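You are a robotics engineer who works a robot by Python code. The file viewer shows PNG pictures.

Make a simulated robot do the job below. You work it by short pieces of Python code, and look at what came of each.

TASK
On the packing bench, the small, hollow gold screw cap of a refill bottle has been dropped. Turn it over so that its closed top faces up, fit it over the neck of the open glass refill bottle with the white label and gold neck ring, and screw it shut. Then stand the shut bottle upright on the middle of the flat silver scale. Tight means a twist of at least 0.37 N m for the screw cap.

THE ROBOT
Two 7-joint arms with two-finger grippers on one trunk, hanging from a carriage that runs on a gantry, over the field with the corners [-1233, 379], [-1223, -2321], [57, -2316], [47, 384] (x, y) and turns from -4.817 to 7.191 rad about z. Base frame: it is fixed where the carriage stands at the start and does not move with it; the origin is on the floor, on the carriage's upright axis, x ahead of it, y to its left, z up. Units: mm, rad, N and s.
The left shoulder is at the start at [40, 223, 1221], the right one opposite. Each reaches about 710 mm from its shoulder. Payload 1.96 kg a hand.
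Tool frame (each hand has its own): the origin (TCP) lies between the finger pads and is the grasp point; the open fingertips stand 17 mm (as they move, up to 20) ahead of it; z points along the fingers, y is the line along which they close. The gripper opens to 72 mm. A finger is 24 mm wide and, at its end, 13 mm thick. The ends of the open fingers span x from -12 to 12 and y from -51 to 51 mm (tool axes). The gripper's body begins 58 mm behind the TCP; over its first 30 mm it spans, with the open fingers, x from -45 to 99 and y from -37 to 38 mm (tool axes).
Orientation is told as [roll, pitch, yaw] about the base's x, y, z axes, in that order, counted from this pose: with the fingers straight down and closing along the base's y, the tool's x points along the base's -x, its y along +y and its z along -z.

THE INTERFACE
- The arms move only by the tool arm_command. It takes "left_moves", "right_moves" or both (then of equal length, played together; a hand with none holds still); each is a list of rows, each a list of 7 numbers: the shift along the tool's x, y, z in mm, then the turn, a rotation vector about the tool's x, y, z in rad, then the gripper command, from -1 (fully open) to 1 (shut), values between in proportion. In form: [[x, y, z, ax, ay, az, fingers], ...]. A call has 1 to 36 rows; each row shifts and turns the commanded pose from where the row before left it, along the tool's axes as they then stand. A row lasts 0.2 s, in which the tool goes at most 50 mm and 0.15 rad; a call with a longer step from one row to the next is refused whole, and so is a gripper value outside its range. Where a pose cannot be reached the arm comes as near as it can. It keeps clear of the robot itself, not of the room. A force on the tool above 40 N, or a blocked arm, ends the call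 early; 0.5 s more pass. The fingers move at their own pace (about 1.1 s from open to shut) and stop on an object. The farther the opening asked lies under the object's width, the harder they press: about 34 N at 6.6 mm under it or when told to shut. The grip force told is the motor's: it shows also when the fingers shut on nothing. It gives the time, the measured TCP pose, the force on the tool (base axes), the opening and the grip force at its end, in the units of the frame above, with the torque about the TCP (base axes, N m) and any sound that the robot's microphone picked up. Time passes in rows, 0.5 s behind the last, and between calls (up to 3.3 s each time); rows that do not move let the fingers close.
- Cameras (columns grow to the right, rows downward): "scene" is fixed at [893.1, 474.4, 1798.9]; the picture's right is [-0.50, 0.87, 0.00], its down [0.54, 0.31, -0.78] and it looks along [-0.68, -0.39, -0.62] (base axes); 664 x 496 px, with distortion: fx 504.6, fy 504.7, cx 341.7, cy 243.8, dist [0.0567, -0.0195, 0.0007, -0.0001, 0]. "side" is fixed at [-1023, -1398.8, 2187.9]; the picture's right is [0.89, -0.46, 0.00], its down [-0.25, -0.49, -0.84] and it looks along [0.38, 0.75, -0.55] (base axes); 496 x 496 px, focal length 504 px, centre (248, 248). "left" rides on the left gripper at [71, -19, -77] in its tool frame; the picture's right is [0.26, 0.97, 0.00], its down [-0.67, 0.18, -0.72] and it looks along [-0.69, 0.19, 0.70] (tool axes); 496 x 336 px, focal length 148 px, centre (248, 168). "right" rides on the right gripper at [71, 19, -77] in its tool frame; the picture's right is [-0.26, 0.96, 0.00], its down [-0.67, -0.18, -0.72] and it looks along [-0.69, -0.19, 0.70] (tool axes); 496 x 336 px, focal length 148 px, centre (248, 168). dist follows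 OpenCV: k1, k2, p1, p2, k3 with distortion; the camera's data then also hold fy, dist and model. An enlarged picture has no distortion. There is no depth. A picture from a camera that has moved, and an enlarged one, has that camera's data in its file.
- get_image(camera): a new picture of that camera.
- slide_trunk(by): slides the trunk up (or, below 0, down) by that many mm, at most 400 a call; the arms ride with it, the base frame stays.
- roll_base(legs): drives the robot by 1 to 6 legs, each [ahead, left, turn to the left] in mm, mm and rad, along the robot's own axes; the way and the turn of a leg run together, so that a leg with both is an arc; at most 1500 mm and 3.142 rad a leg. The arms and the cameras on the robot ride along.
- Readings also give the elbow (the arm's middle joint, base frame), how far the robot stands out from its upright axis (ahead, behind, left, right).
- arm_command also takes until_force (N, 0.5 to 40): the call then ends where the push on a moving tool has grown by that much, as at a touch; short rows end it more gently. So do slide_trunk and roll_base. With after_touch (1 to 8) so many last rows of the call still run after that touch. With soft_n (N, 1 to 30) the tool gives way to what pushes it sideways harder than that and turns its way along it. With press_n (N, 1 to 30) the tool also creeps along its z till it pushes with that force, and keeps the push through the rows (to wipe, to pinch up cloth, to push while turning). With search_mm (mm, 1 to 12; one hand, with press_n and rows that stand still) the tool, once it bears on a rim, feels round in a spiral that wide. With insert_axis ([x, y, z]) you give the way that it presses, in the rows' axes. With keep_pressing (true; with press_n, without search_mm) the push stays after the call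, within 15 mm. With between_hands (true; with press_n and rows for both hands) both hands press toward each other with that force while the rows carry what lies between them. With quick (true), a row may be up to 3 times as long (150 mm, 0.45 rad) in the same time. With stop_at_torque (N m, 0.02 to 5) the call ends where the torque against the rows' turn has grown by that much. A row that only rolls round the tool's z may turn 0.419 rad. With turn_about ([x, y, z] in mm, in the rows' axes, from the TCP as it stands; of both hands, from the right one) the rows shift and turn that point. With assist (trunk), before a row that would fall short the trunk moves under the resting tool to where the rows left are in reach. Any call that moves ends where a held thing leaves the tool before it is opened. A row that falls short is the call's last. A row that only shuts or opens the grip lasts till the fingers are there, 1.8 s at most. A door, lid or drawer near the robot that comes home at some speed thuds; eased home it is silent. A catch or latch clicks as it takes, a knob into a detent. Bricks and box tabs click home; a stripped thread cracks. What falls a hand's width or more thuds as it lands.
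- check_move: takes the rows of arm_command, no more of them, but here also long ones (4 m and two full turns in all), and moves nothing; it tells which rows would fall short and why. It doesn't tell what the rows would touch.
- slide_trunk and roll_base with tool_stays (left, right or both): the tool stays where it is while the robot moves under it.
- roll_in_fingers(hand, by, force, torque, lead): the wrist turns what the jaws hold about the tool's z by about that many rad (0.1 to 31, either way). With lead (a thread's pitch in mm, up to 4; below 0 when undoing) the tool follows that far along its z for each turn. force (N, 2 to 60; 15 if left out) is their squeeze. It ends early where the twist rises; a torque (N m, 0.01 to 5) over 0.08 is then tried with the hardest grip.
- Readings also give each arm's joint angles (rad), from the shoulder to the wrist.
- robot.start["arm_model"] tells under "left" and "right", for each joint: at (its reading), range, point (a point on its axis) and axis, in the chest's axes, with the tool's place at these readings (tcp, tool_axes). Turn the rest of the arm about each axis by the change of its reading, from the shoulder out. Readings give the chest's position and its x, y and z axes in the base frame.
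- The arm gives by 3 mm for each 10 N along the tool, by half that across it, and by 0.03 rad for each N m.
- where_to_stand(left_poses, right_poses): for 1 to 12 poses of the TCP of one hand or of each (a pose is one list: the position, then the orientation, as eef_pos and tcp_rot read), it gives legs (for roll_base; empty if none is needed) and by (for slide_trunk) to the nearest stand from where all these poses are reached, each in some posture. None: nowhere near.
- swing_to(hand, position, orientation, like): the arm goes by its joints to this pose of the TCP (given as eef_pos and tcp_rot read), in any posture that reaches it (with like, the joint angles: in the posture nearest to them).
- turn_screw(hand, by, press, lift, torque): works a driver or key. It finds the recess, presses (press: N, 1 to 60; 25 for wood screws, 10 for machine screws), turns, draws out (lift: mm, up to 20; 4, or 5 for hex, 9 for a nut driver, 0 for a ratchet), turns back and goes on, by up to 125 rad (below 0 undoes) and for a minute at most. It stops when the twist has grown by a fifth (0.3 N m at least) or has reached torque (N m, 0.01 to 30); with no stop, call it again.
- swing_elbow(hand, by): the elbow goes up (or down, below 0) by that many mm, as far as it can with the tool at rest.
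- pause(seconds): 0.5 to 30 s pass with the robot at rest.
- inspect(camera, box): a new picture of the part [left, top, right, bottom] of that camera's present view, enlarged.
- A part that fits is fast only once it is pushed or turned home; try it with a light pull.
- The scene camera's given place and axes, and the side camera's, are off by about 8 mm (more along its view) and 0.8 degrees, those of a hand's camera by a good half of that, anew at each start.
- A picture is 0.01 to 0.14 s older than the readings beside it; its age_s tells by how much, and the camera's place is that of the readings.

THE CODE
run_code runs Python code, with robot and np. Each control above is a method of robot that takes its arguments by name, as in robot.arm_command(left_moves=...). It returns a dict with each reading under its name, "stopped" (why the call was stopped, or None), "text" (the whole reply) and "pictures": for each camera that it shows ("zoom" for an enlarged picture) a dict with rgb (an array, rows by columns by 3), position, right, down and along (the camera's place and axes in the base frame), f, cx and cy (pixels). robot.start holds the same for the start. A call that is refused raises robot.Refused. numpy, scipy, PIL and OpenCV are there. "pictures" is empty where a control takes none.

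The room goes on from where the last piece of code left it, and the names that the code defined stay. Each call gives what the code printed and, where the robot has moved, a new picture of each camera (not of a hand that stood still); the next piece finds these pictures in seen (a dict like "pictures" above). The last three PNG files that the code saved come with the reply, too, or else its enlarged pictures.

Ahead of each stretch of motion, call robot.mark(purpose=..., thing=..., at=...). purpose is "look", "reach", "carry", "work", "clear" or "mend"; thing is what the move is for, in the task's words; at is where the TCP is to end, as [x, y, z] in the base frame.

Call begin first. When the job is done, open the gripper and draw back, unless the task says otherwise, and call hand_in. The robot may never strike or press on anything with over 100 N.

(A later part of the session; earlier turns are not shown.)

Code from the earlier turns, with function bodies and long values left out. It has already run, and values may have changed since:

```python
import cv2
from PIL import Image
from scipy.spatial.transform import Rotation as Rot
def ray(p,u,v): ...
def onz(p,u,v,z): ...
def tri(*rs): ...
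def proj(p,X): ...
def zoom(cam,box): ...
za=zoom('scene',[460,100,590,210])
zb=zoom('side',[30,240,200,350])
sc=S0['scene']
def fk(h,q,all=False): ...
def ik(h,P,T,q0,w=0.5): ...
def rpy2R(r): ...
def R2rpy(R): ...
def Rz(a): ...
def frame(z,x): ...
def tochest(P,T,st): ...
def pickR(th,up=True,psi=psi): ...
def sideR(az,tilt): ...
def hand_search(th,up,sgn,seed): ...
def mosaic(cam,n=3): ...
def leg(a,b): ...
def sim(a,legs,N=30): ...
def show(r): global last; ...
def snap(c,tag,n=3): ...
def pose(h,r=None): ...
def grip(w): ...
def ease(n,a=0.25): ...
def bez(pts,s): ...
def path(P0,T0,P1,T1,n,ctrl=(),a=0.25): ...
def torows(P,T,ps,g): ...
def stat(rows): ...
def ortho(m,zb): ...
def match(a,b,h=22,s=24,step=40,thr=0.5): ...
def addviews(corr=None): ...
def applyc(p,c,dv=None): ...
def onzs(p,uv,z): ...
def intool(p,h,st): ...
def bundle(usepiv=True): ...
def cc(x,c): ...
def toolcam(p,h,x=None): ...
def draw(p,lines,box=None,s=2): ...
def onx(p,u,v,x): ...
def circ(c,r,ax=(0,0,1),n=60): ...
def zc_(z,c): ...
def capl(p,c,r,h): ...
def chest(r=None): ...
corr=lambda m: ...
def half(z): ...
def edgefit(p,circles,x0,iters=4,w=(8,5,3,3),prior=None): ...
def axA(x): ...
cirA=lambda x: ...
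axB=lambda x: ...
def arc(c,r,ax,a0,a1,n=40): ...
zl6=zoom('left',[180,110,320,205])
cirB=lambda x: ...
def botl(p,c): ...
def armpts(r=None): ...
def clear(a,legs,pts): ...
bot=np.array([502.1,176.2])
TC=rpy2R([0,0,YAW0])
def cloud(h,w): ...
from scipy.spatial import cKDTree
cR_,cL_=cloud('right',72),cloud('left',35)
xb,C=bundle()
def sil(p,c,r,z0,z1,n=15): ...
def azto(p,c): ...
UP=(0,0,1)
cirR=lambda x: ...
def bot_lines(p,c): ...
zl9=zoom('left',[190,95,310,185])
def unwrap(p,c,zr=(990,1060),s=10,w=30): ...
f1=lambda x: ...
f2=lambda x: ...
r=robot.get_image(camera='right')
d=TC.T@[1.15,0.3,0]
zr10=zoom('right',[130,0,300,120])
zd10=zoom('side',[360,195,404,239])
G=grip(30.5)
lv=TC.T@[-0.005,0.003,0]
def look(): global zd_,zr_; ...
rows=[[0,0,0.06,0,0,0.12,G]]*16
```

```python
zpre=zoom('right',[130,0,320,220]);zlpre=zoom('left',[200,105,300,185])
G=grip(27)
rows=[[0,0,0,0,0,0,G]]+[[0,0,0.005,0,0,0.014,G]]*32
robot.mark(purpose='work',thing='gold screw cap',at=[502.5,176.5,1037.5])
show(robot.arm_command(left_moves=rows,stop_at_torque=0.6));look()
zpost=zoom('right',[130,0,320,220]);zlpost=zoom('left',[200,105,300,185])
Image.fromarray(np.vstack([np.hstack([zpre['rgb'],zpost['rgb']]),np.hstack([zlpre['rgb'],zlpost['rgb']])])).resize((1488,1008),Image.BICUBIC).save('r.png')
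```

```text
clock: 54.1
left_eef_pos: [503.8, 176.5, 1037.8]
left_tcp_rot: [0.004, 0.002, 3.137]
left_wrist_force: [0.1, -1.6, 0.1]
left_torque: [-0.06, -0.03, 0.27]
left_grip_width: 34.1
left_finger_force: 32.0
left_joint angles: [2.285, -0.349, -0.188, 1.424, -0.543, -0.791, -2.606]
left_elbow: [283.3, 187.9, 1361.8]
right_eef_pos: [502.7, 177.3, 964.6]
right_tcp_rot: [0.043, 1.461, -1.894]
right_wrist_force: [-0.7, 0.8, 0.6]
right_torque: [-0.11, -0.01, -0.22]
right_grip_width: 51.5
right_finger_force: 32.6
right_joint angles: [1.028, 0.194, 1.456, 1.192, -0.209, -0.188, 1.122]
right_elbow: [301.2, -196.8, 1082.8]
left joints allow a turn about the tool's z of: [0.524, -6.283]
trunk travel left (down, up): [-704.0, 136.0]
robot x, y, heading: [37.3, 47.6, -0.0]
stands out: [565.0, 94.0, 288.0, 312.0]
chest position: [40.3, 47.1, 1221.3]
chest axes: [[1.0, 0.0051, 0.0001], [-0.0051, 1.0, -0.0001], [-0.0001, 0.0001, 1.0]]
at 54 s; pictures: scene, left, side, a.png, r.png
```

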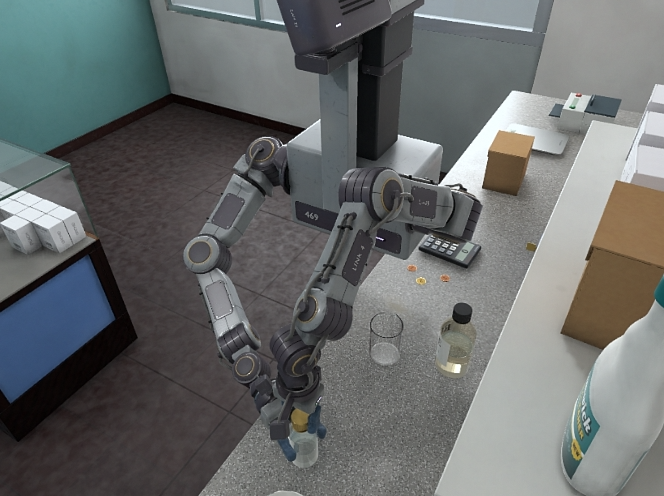

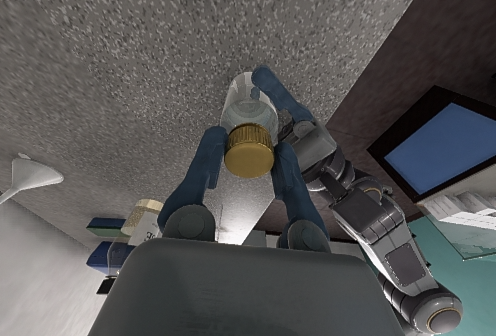

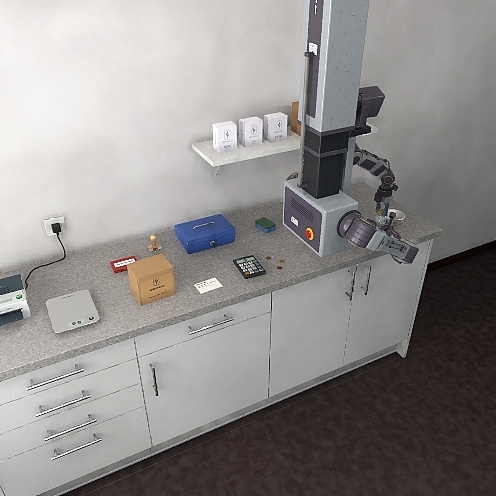

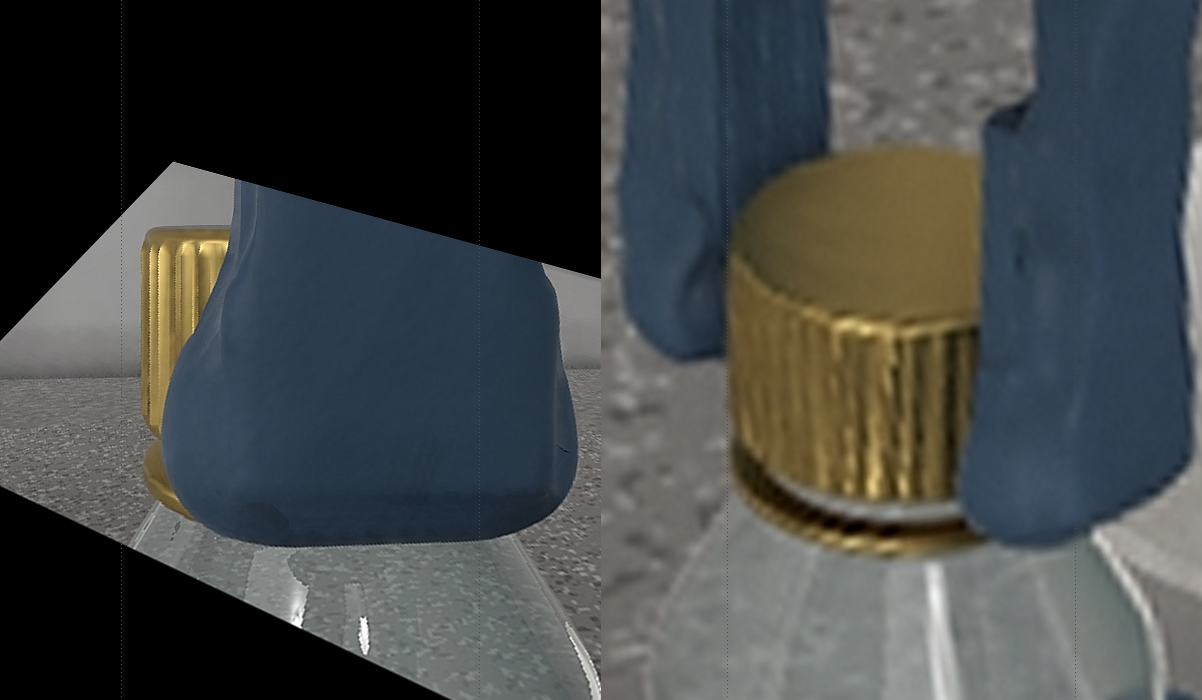

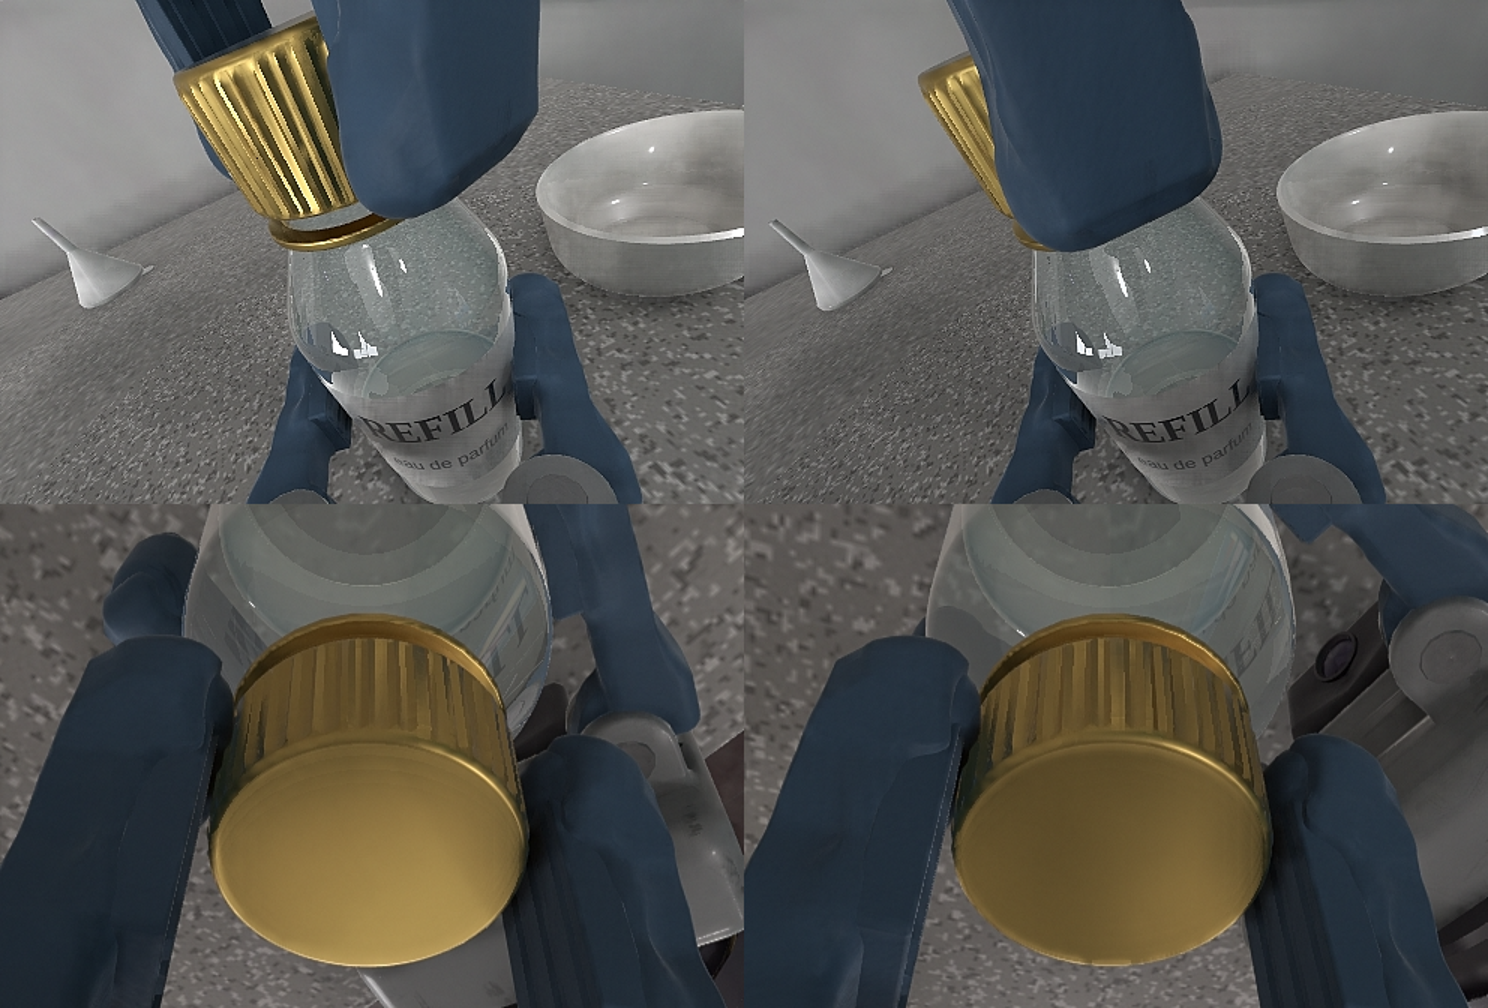

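```python
strips=[]
for z,x0 in((zl6,[0.7,0.4,4]),(zl9,[0.7,0.4,4]),(zlpre,[0,0.4,2.5]),(zlpost,[0,0.4,2.5])):
    t=toolcam(half(z),'left')
    x,e=edgefit(t,cirB,[*x0,0,0],w=(12,6,3,3),prior=lambda x:np.repeat(x[3:]*30,10));print(x,e)
    a,h=np.meshgrid(np.radians(np.arange(-85,55,0.1)),np.arange(17,0,-0.1))
    P=x[:3]+np.c_[17.3*np.cos(a.ravel()),17.3*np.sin(a.ravel()),h.ravel()];uv=proj(t,P).astype(np.float32)
    s=cv2.remap(np.ascontiguousarray(z['rgb']),uv[:,0].reshape(a.shape),uv[:,1].reshape(a.shape),cv2.INTER_CUBIC)
    strips.append(np.clip(s*1.7,0,255).astype(np.uint8))
Image.fromarray(np.vstack(strips)).save('a.png')
```

```text
[ 0.061  0.32   3.455 -0.002 -0.001] 0.010210517140600329
[-0.009  0.365  3.645 -0.004 -0.001] 0.036604411902893576
[ 4.04  -0.432 -1.905 -0.088 -0.   ] 0.2049922916319913
[ 5.516 -0.765 -2.64  -0.118  0.001] 0.19029587310614016
at 54 s; pictures: a.png
```

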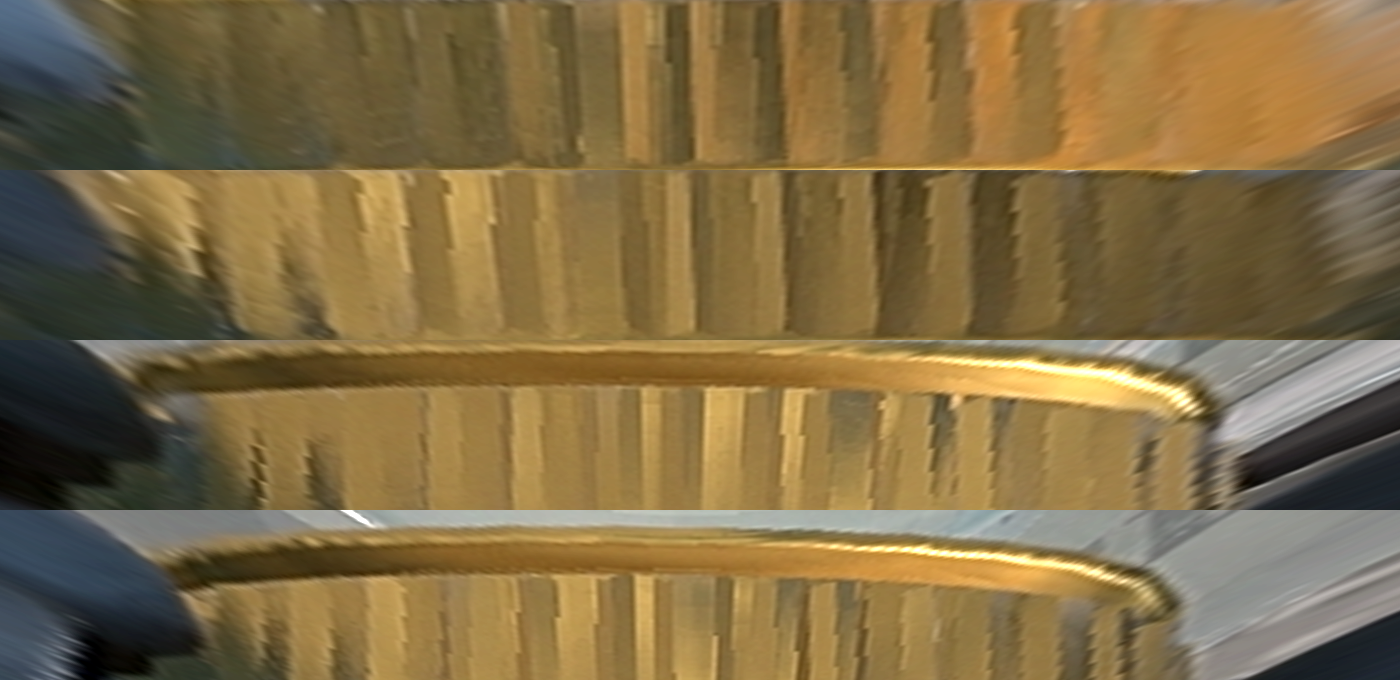

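```python
import glob
fs=sorted(glob.glob('*_zoom.png'))[-16:];print([(f,Image.open(f).size) for f in fs])
sf=[f for f in fs if Image.open(f).size==(496,496)][-4:]
p=zc_(zd_,'side');az=azto(p,bot);strips=[]
for f in sf:
    im=np.array(Image.open(f).convert('RGB'))
    a,h=np.meshgrid(np.radians(az+np.arange(-60,60,0.1)),np.arange(1041,1013,-0.1))
    P=np.c_[502.8+17.5*np.cos(a.ravel()),176.7+17.5*np.sin(a.ravel()),h.ravel()];uv=proj(p,P).astype(np.float32)
    s=cv2.remap(im,uv[:,0].reshape(a.shape),uv[:,1].reshape(a.shape),cv2.INTER_CUBIC);strips.append(s)
    prof=s[:,540:700].astype(float).mean(1);g=prof.sum(1);b=np.gradient(prof[:,2]-prof[:,0])
    i=g[:100].argmax();j=170+b[170:240].argmax();print(f,1041-i/10,1041-j/10)
Image.fromarray(np.vstack(strips)).save('a.png')
strips=[]
for z in(zlpre,zlpost):
    t=toolcam(half(z),'left');f3=lambda x:[arc([x[0],x[1],2.4],17.1,UP,100,260,60)]
    x,e=edgefit(t,f3,[0,0.3],w=(12,6,3,3));print(x,e)
    a,h=np.meshgrid(np.radians(np.arange(-75,45,0.1)),np.arange(17,0,-0.1))
    P=np.r_[x,2]+np.c_[17.3*np.cos(a.ravel()),17.3*np.sin(a.ravel()),h.ravel()];uv=proj(t,P).astype(np.float32)
    strips.append(np.clip(1.7*cv2.remap(np.ascontiguousarray(z['rgb']),uv[:,0].reshape(a.shape),uv[:,1].reshape(a.shape),cv2.INTER_CUBIC),0,255).astype(np.uint8))
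Image.fromarray(np.vstack(strips)).save('b.png')
```

```text
[]
Traceback (most recent call last):
  File "code38", line 12, in <module>
    Image.fromarray(np.vstack(strips)).save('a.png')
                    ~~~~~~~~~^^^^^^^^
ValueError: need at least one array to concatenate
at 54 s; pictures: none, as the robot has not moved
```

```python
strips=[]
for z in(zlpre,zlpost):
    t=toolcam(half(z),'left');f3=lambda x:[arc([x[0],x[1],2.4],17.1,UP,100,260,60)]
    x,e=edgefit(t,f3,[0,0.3],w=(12,6,3,3));print(x,e)
    a,h=np.meshgrid(np.radians(np.arange(-75,45,0.1)),np.arange(24,0,-0.1))
    P=np.r_[x,2]+np.c_[17.3*np.cos(a.ravel()),17.3*np.sin(a.ravel()),h.ravel()];uv=proj(t,P).astype(np.float32)
    strips.append(np.clip(1.7*cv2.remap(np.ascontiguousarray(z['rgb']),uv[:,0].reshape(a.shape),uv[:,1].reshape(a.shape),cv2.INTER_CUBIC),0,255).astype(np.uint8))
Image.fromarray(np.vstack(strips)).save('b.png')
Image.fromarray(np.hstack([draw(z,[],[105,25,215,175],7) for z in(zpre,zpost)])).save('a.png')
```

```text
[-2.075  0.912] 0.23265271431117976
[-1.936  0.885] 0.23524956119518273
at 54 s; pictures: b.png, a.png
```

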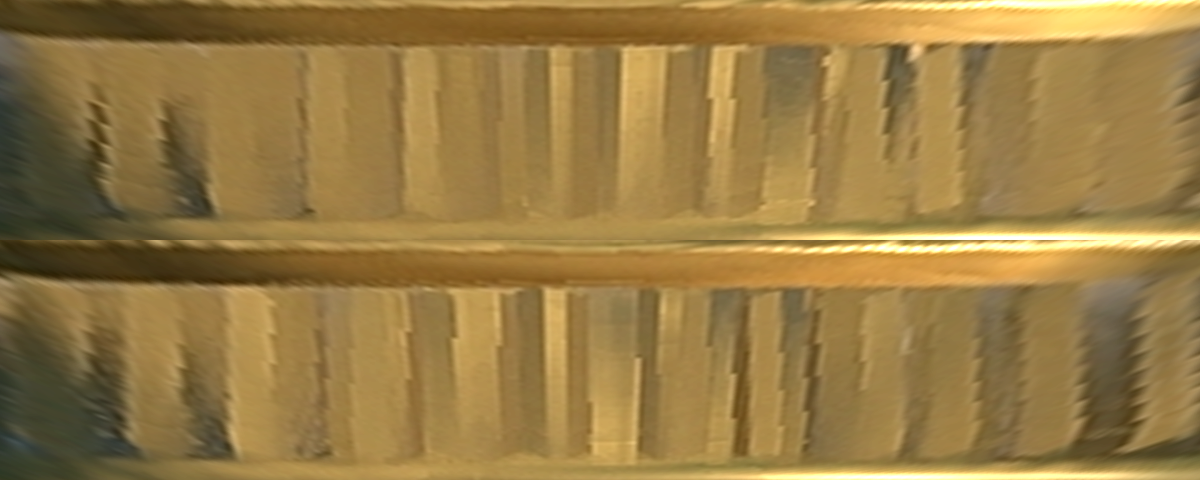

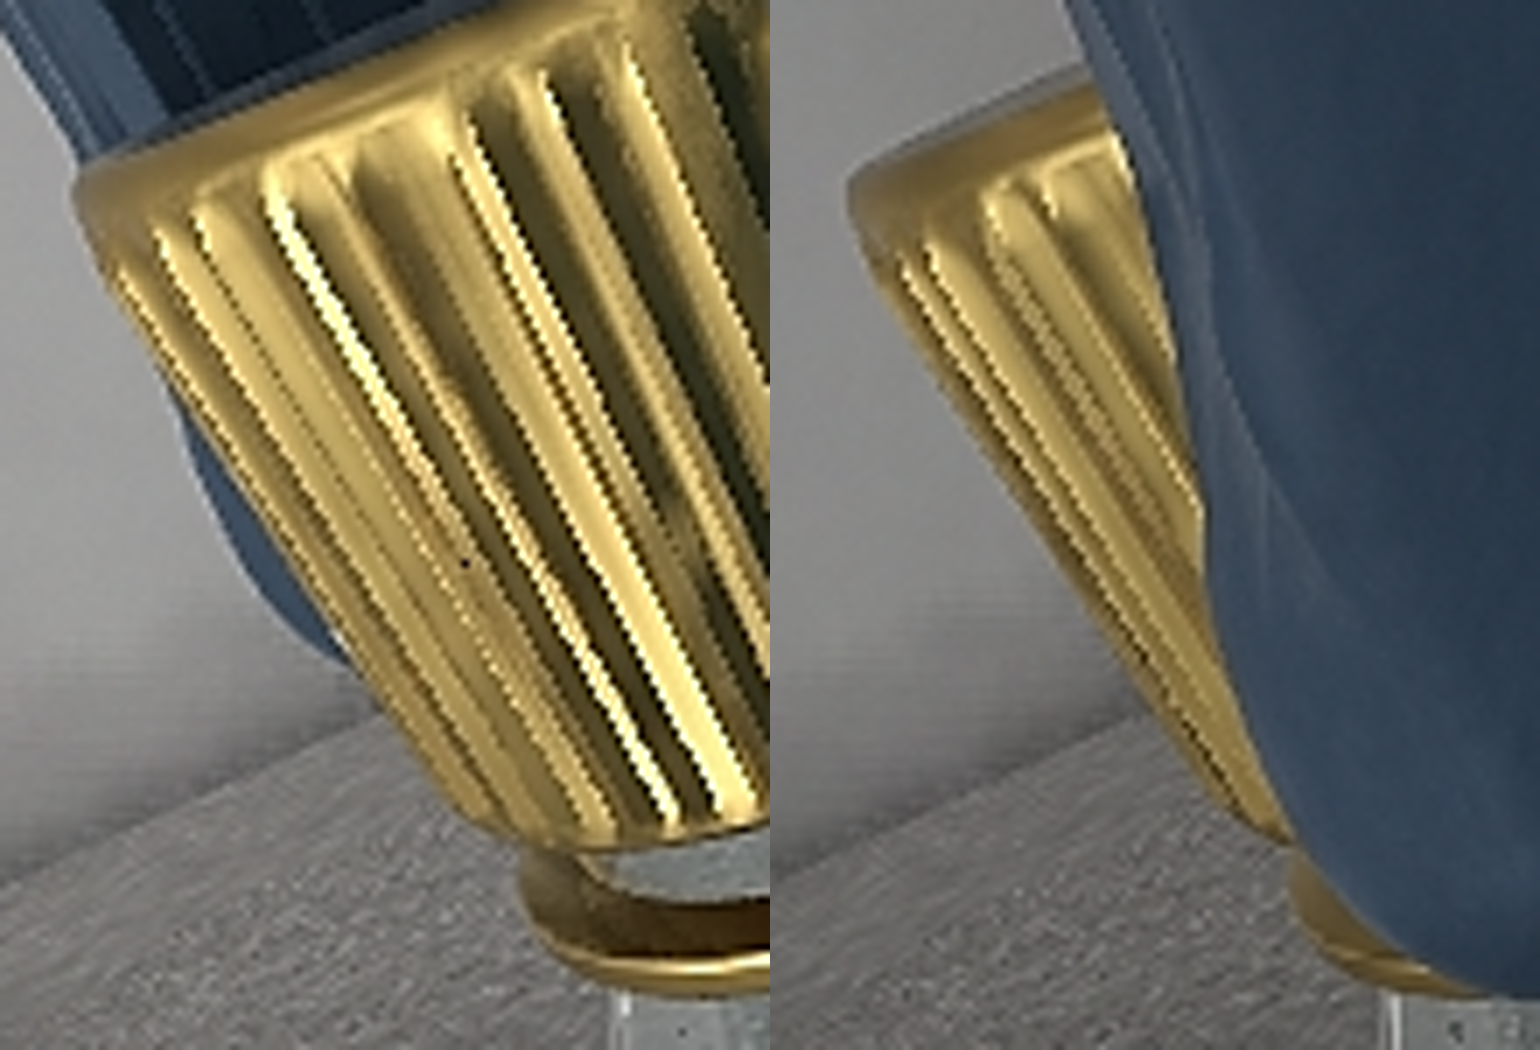

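```python
robot.mark(purpose='work',thing='gold screw cap',at=[502.5,176.5,1037.5])
r=robot.pause(seconds=0.5);t0=(r['left_torque'][2]-r['right_torque'][2])/2;print(r['left_torque'],r['right_torque'],t0)
rows=[[0,0,0.02,0,0,0.04,1.0]]*11
zpre=zpost;zlpre=zlpost
show(robot.arm_command(left_moves=rows,stop_at_torque=float(round(0.56-t0,2))));look()
zpost=zoom('right',[130,0,320,220]);zlpost=zoom('left',[200,105,300,185])
Image.fromarray(np.vstack([np.hstack([zpre['rgb'],zpost['rgb']]),np.hstack([zlpre['rgb'],zlpost['rgb']])])).resize((1488,1008),Image.BICUBIC).save('r.png')
```

```text
[-0.06, -0.02, 0.22] [-0.07, -0.07, -0.2] 0.21000000000000002
clock: 56.5
left_eef_pos: [503.7, 176.3, 1037.7]
left_tcp_rot: [0.0, -0.002, 2.959]
left_wrist_force: [-0.9, -0.1, 0.3]
left_torque: [0.02, -0.02, 0.02]
left_grip_width: 34.1
left_finger_force: 32.3
left_joint angles: [2.274, -0.37, -0.229, 1.412, -0.6, -0.784, -2.745]
left_elbow: [283.4, 180.7, 1358.1]
right_eef_pos: [502.7, 177.3, 964.6]
right_tcp_rot: [0.025, 1.463, -1.921]
right_wrist_force: [-0.4, -0.1, 0.3]
right_torque: [-0.02, 0.0, 0.01]
right_grip_width: 51.5
right_finger_force: 32.7
right_joint angles: [1.025, 0.195, 1.457, 1.197, -0.215, -0.176, 1.122]
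right_elbow: [300.9, -194.4, 1083.1]
left joints allow a turn about the tool's z of: [0.349, -6.283]
trunk travel left (down, up): [-704.0, 136.0]
robot x, y, heading: [37.3, 47.6, -0.0]
stands out: [566.0, 94.0, 289.0, 312.0]
chest position: [40.2, 47.2, 1221.3]
chest axes: [[1.0, 0.0052, 0.0], [-0.0052, 1.0, 0.0], [0.0, 0.0, 1.0]]
stopped in row 6 (left hand): the torque grew by the amount asked; the commanded pose is now the measured one
at 56 s; pictures: scene, left, side, a.png, r.png
```

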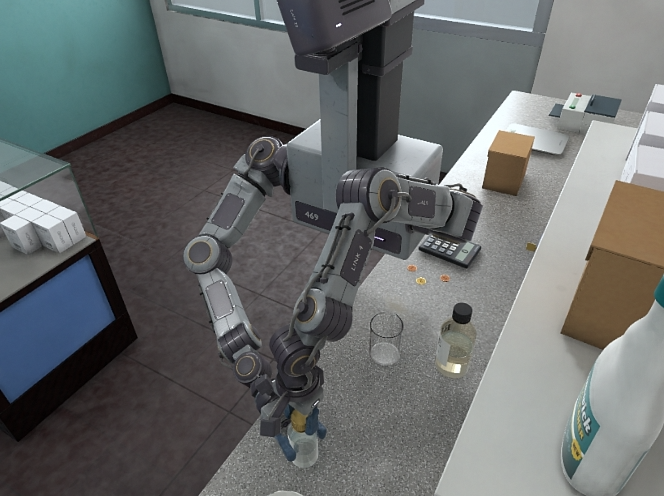

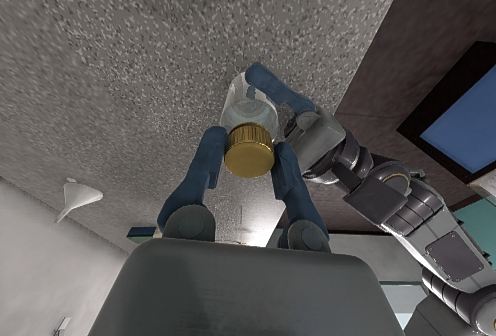

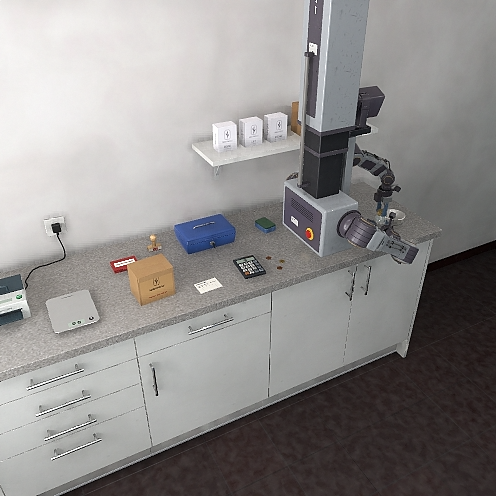

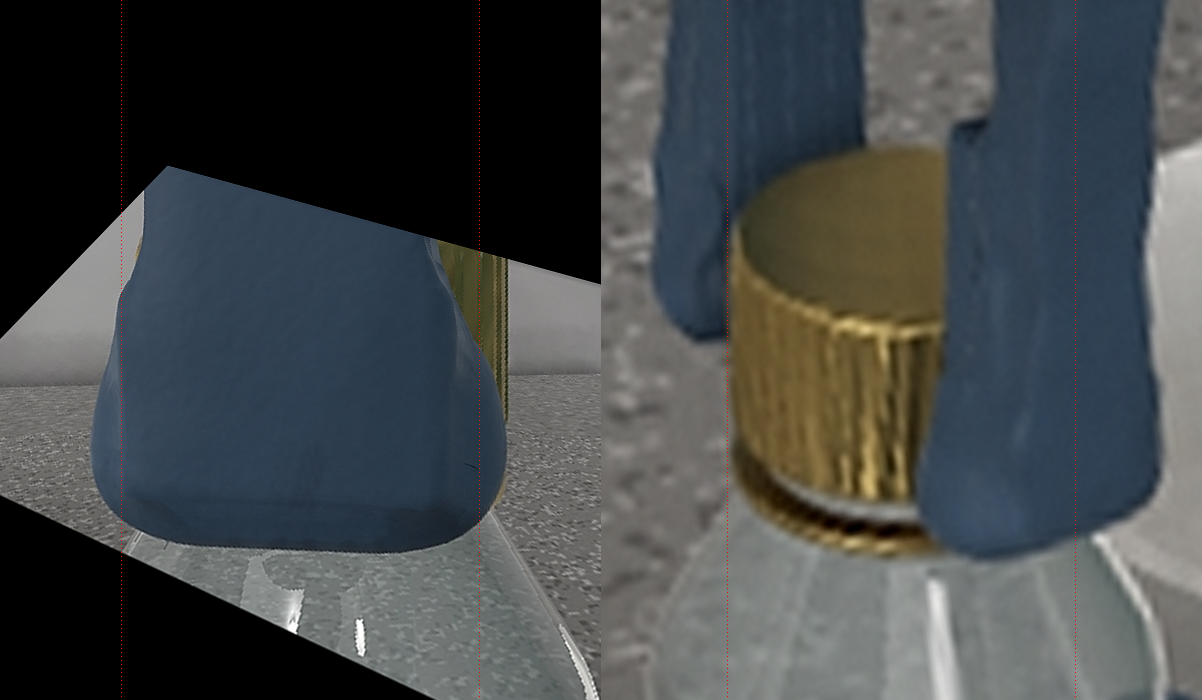

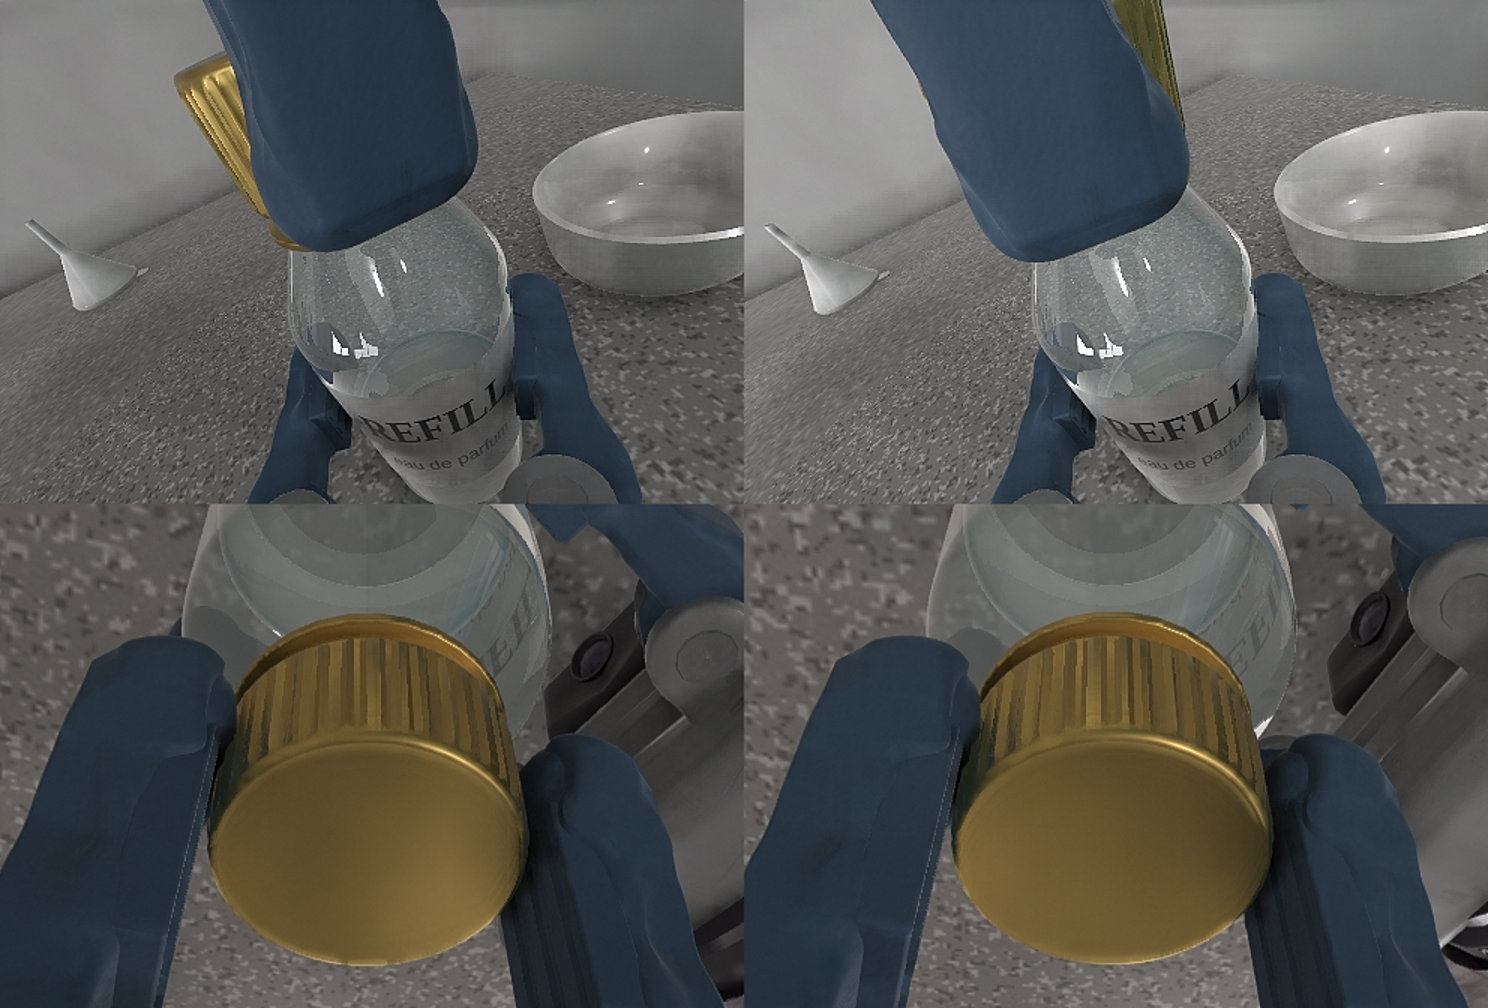

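```python
rows=[[0,0,0.012,0,0,0.025,1.0]]*12
print(robot.check_move(left_moves=rows)['text'])
robot.mark(purpose='work',thing='gold screw cap',at=[502.5,176.5,1037.5])
zpre=zpost;zlpre=zlpost
show(robot.arm_command(left_moves=rows,stop_at_torque=0.5))
zpost=zoom('right',[130,0,320,220]);zlpost=zoom('left',[200,105,300,185])
Image.fromarray(np.vstack([np.hstack([zpre['rgb'],zpost['rgb']]),np.hstack([zlpre['rgb'],zlpost['rgb']])])).resize((1488,1008),Image.BICUBIC).save('r.png')
```

```text
every row is in reach
clock: 57.5
left_eef_pos: [503.7, 176.5, 1037.7]
left_tcp_rot: [0.0, -0.002, 2.931]
left_wrist_force: [-0.1, -0.1, -0.5]
left_torque: [0.01, 0.02, -0.12]
left_grip_width: 34.1
left_finger_force: 32.6
left_joint angles: [2.272, -0.374, -0.237, 1.41, -0.613, -0.782, -2.768]
left_elbow: [284.8, 180.6, 1360.2]
right_eef_pos: [502.8, 176.1, 964.7]
right_tcp_rot: [0.021, 1.463, -1.937]
right_wrist_force: [0.7, -1.1, 0.2]
right_torque: [0.06, 0.02, 0.14]
right_grip_width: 51.5
right_finger_force: 33.1
right_joint angles: [1.021, 0.195, 1.459, 1.206, -0.22, -0.159, 1.119]
right_elbow: [302.5, -197.1, 1081.3]
left joints allow a turn about the tool's z of: [0.175, -6.283]
trunk travel left (down, up): [-704.0, 136.0]
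robot x, y, heading: [37.3, 47.6, -0.0]
stands out: [566.0, 94.0, 289.0, 312.0]
chest position: [40.2, 47.2, 1221.3]
chest axes: [[1.0, 0.0052, 0.0], [-0.0052, 1.0, 0.0], [0.0, 0.0, 1.0]]
stopped in row 4 (left hand): the torque grew by the amount asked; the commanded pose is now the measured one
at 58 s; pictures: scene, side, r.png
```

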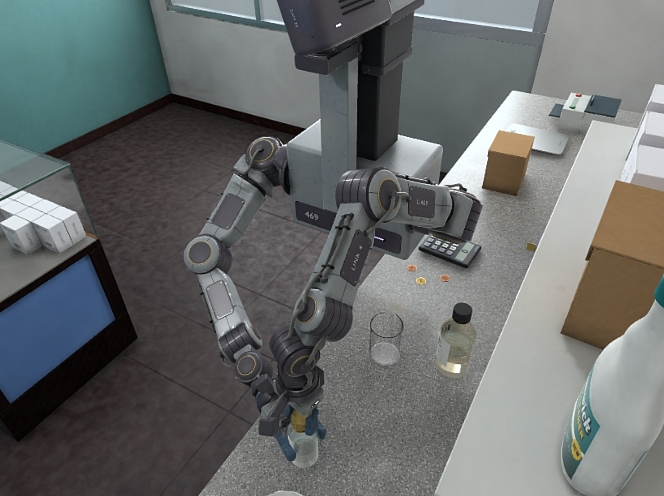

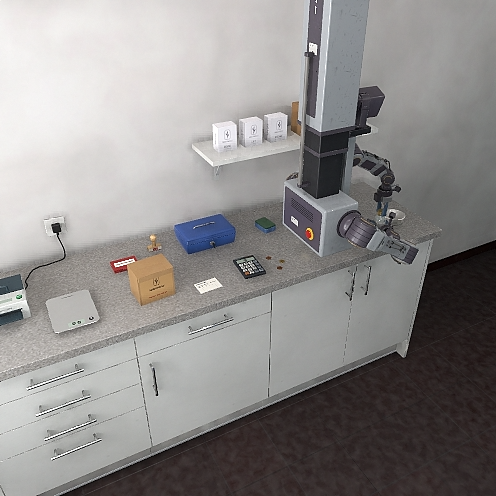

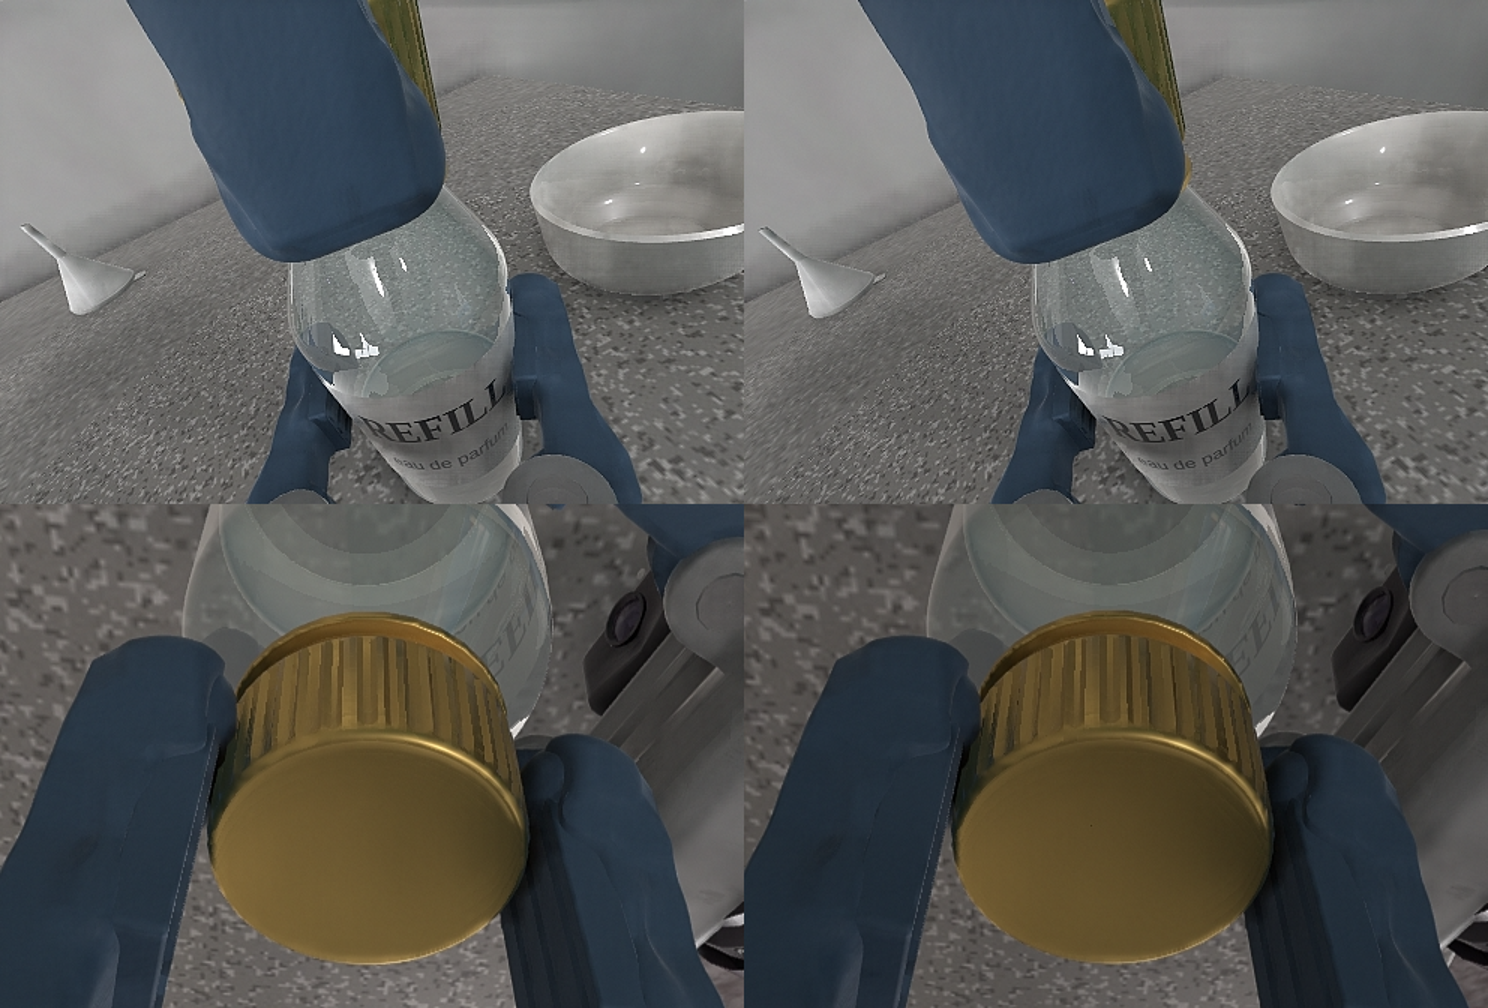

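```python
def orth(p,z,x0=-1080,x1=-810,y0=100,y1=390,s=2):
    xs,ys=np.meshgrid(np.arange(x0,x1,1/s),np.arange(y1,y0,-1/s));uv=proj(p,np.c_[xs.ravel(),ys.ravel(),np.full(xs.size,z)]).astype(np.float32)
    return cv2.remap(np.ascontiguousarray(p['rgb']),uv[:,0].reshape(xs.shape),uv[:,1].reshape(xs.shape),cv2.INTER_CUBIC)
Xl,e=tri(ray(C['left1'],933,287),ray(zc_(za,'scene'),492,197),ray(zc_(zb,'side'),108,254));print('logo',Xl,e)
zsc=zoom('side',[38,280,108,345]);zss=zoom('scene',[495,110,580,170])
Image.fromarray(np.hstack([orth(p,Xl[2]) for p in(C['left1'],zc_(zsc,'side'),zc_(zss,'scene'))])).save('a.png')
scc=applyc(sc,cc(xb,'scene'));print('bench end',onz(scc,512,91,910),'wall',onz(scc,385,157,0),onz(scc,172,103,0),'printer',tri(ray(C['left1'],1277,283),ray(zc_(za,'scene'),542,32)))
PL,TL=pose('left');PR,TR=pose('right')
PL2=np.array([420,262,1155.]);TL2=rpy2R([0,0,2.9]);PR2=np.array([485,110,1128.]);TR2=sideR(np.radians(68),np.radians(6.1))
n=20
psL=[(PL,TL)]+path(PL,TL,PL2,TL2,10,ctrl=[PL+[0,0,75]])+[(PL2,TL2)]*(n-11)
psR=[(PR,TR)]*8+path(PR,TR,PR2,TR2,n-8,ctrl=[PR+[0,0,60]],a=0.35)
rowsL=torows(PL,TL,psL,grip(48));rowsR=torows(PR,TR,psR,grip(44));print(stat(rowsL),stat(rowsR))
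cL_=cloud('left',48)
for (p,t),(pl,tl_) in list(zip(psR,psL))[::2]:
    A=p+cR_@t.T;B=pl+cL_@tl_.T
    print(p,pl,'hands',cKDTree(A).query(B)[0].min().round(),'bottle',np.hypot(np.maximum(0,np.linalg.norm(B[:,:2]-p[:2],axis=1)-18),np.maximum(0,B[:,2]-p[2]-73)).min().round())
print(robot.check_move(left_moves=rowsL,right_moves=rowsR)['text'])
```

```text
logo [-944.977  338.403  927.164] [0.4383050945799447, 0.5156267896995467, 0.22970703678138973]
bench end [-1381.572    46.833   910.   ] wall [-2066.948  -863.921     0.   ] [-2004.902 -2877.964     0.   ] printer (array([-1110.949,   326.864,  1000.864]), [0.050441670670208334, 0.05044167067045545])
(20, np.float64(27.7), np.float64(0.004)) (20, np.float64(25.7), np.float64(0.001))
[502.8 176.1 964.7] [ 503.7  176.5 1037.7] hands 15.0 bottle 5.0
[502.8 176.1 964.7] [ 502.693  177.529 1053.759] hands 16.0 bottle 5.0
[502.8 176.1 964.7] [ 492.318  188.127 1088.568] hands 23.0 bottle 32.0
[502.8 176.1 964.7] [ 470.039  210.885 1119.673] hands 55.0 bottle 64.0
[502.793 176.076 967.023] [ 437.016  244.618 1145.535] hands 105.0 bottle 101.0
[502.445 174.78  982.52 ] [ 420.  262. 1155.] hands 125.0 bottle 110.0
[ 500.304  166.831 1015.707] [ 420.  262. 1155.] hands 118.0 bottle 90.0
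[ 495.76   149.956 1057.294] [ 420.  262. 1155.] hands 84.0 bottle 85.0
[ 489.605  127.101 1100.115] [ 420.  262. 1155.] hands 68.0 bottle 88.0
[ 485.662  112.458 1124.137] [ 420.  262. 1155.] hands 75.0 bottle 93.0
left hand would fall short: row 10, 11 (row 10: the arm would meet the robot's body; short by 19.0 mm and 0.0 rad; another posture of the arm reaches the last pose; with assist the robot looks for a place from which the rows are in reach)
at 58 s; pictures: scene, side, a.png
```

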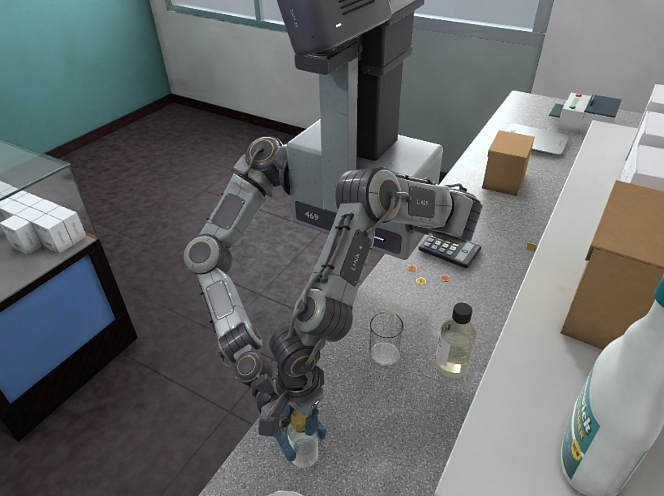

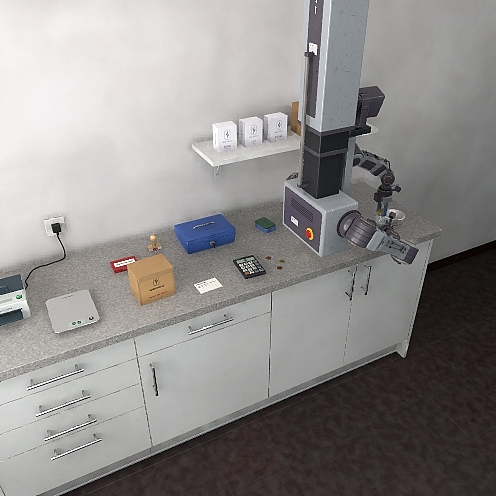

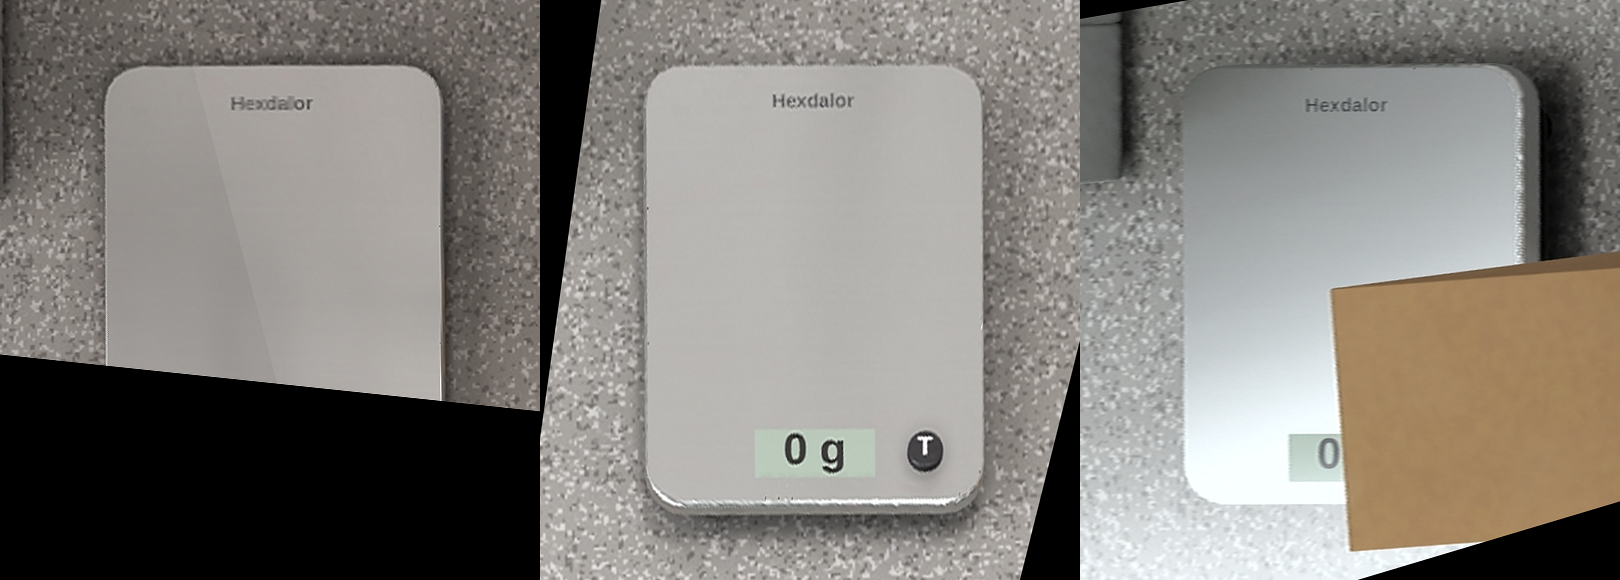

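```python
opts=[]
for P2,yw in [((460,280,1135),3.75),((445,275,1135),3.75),((470,285,1130),2.93)]:
    PL2=np.array(P2,float);TL2=rpy2R([0,0,yw]);rvl=Rot.from_matrix(TL.T@TL2).as_rotvec()
    Sp=ease(11);Sr=np.r_[np.zeros(3),ease(8,0.2)]
    psL=[(PL,TL)]+[(bez([PL,PL+[0,0,75],PL2],a_),TL@Rot.from_rotvec(rvl*b_).as_matrix()) for a_,b_ in zip(Sp,Sr)]+[(PL2,TL2)]*(n-12)
    rowsL=torows(PL,TL,psL,grip(48));opts.append((PL2,TL2,rowsL))
    print(P2,stat(rowsL),[int(cKDTree(p+cR_@t.T).query(pl+cL_@tl_.T)[0].min()) for (p,t),(pl,tl_) in zip(psR,psL)],robot.check_move(left_moves=rowsL,right_moves=rowsR)['text'])
```

```text
(460, 280, 1135) (20, np.float64(21.9), np.float64(0.128)) [15, 14, 15, 18, 24, 32, 46, 64, 83, 102, 115, 113, 98, 84, 74, 72, 79, 88, 93, 93] every row is in reach
(445, 275, 1135) (20, np.float64(22.3), np.float64(0.128)) [15, 14, 15, 18, 23, 31, 45, 63, 82, 101, 112, 112, 95, 80, 68, 65, 71, 80, 86, 89] every row is in reach
(470, 285, 1130) (20, np.float64(21.8), np.float64(0.0)) [15, 14, 15, 19, 25, 33, 47, 65, 85, 104, 117, 110, 94, 81, 73, 74, 82, 91, 98, 100] every row is in reach
at 58 s; pictures: scene, side
```

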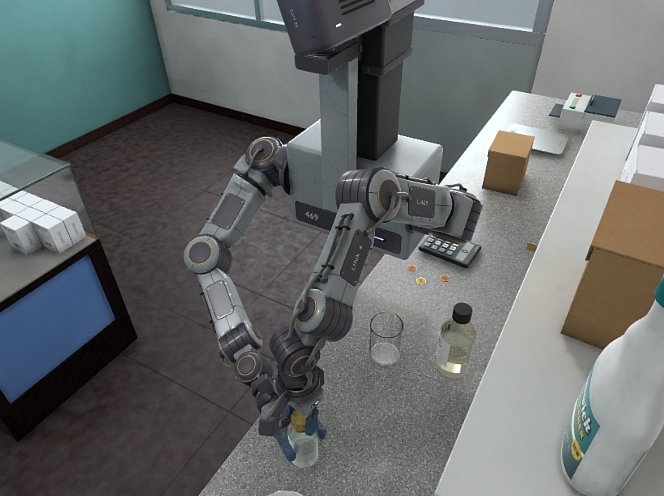

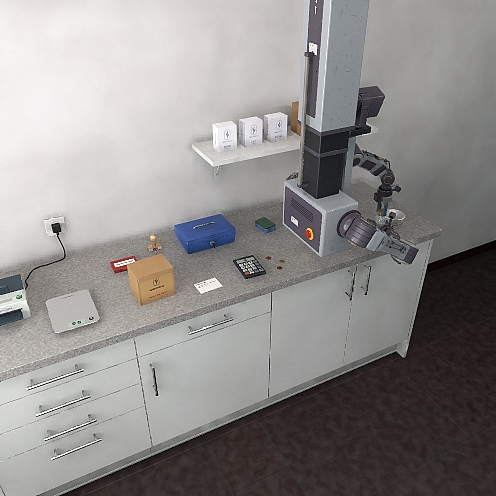

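```python
PL2=np.array([470,280,1135.])
rowsL=[[0,0,0,0,0,0,grip(48)]]+torows(PL,TL,path(PL,TL,PL2,TL,9,ctrl=[PL+[0,0,75]]),[grip(48)]*3+[-1]*6)
ck=robot.check_move(left_moves=rowsL)['text'];print(ck)
assert 'every row' in ck
robot.mark(purpose='clear',thing='gold screw cap',at=PL2.tolist())
r=robot.arm_command(left_moves=rowsL);last=r;print(r['stopped'],r['left_eef_pos'],r['left_grip_width'])
assert r['stopped'] is None
PR,TR=pose('right')
rowsR=torows(PR,TR,path(PR,TR,PR2,TR,10,ctrl=[PR+[0,0,60]],a=0.35),grip(44))
robot.mark(purpose='carry',thing='shut refill bottle',at=[-943,250,981])
show(robot.arm_command(right_moves=rowsR))
z=zoom('right',[130,0,320,220]);Image.fromarray(draw(z,[])).save('a.png')
```

```text
every row is in reach
None [469.4, 281.5, 1134.8] 71.5
clock: 62.8
left_eef_pos: [469.3, 281.5, 1134.6]
left_tcp_rot: [0.0, 0.002, 2.935]
left_wrist_force: [-0.6, -0.3, -0.1]
left_torque: [0.0, 0.01, -0.01]
left_grip_width: 71.5
left_finger_force: 0.1
left_joint angles: [2.546, -0.251, -0.457, 1.607, -0.775, -0.904, -2.967]
left_elbow: [243.2, 219.4, 1419.5]
right_eef_pos: [486.2, 111.4, 1126.8]
right_tcp_rot: [0.028, 1.46, -1.936]
right_wrist_force: [0.6, 0.9, -0.3]
right_torque: [0.04, -0.01, -0.01]
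right_grip_width: 51.5
right_finger_force: 32.9
right_joint angles: [1.36, 0.593, 1.573, 1.831, 0.028, 0.08, 1.375]
right_elbow: [307.2, -298.0, 1173.4]
right joints allow a turn about the tool's z of: [2.094, -5.236]
trunk travel left (down, up): [-704.0, 136.0]
robot x, y, heading: [37.3, 47.6, -0.0]
stands out: [532.0, 94.0, 302.0, 402.0]
chest position: [40.1, 47.2, 1221.3]
chest axes: [[1.0, 0.0052, -0.0001], [-0.0052, 1.0, -0.0001], [0.0001, 0.0001, 1.0]]
at 63 s; pictures: scene, right, left, side, a.png
```

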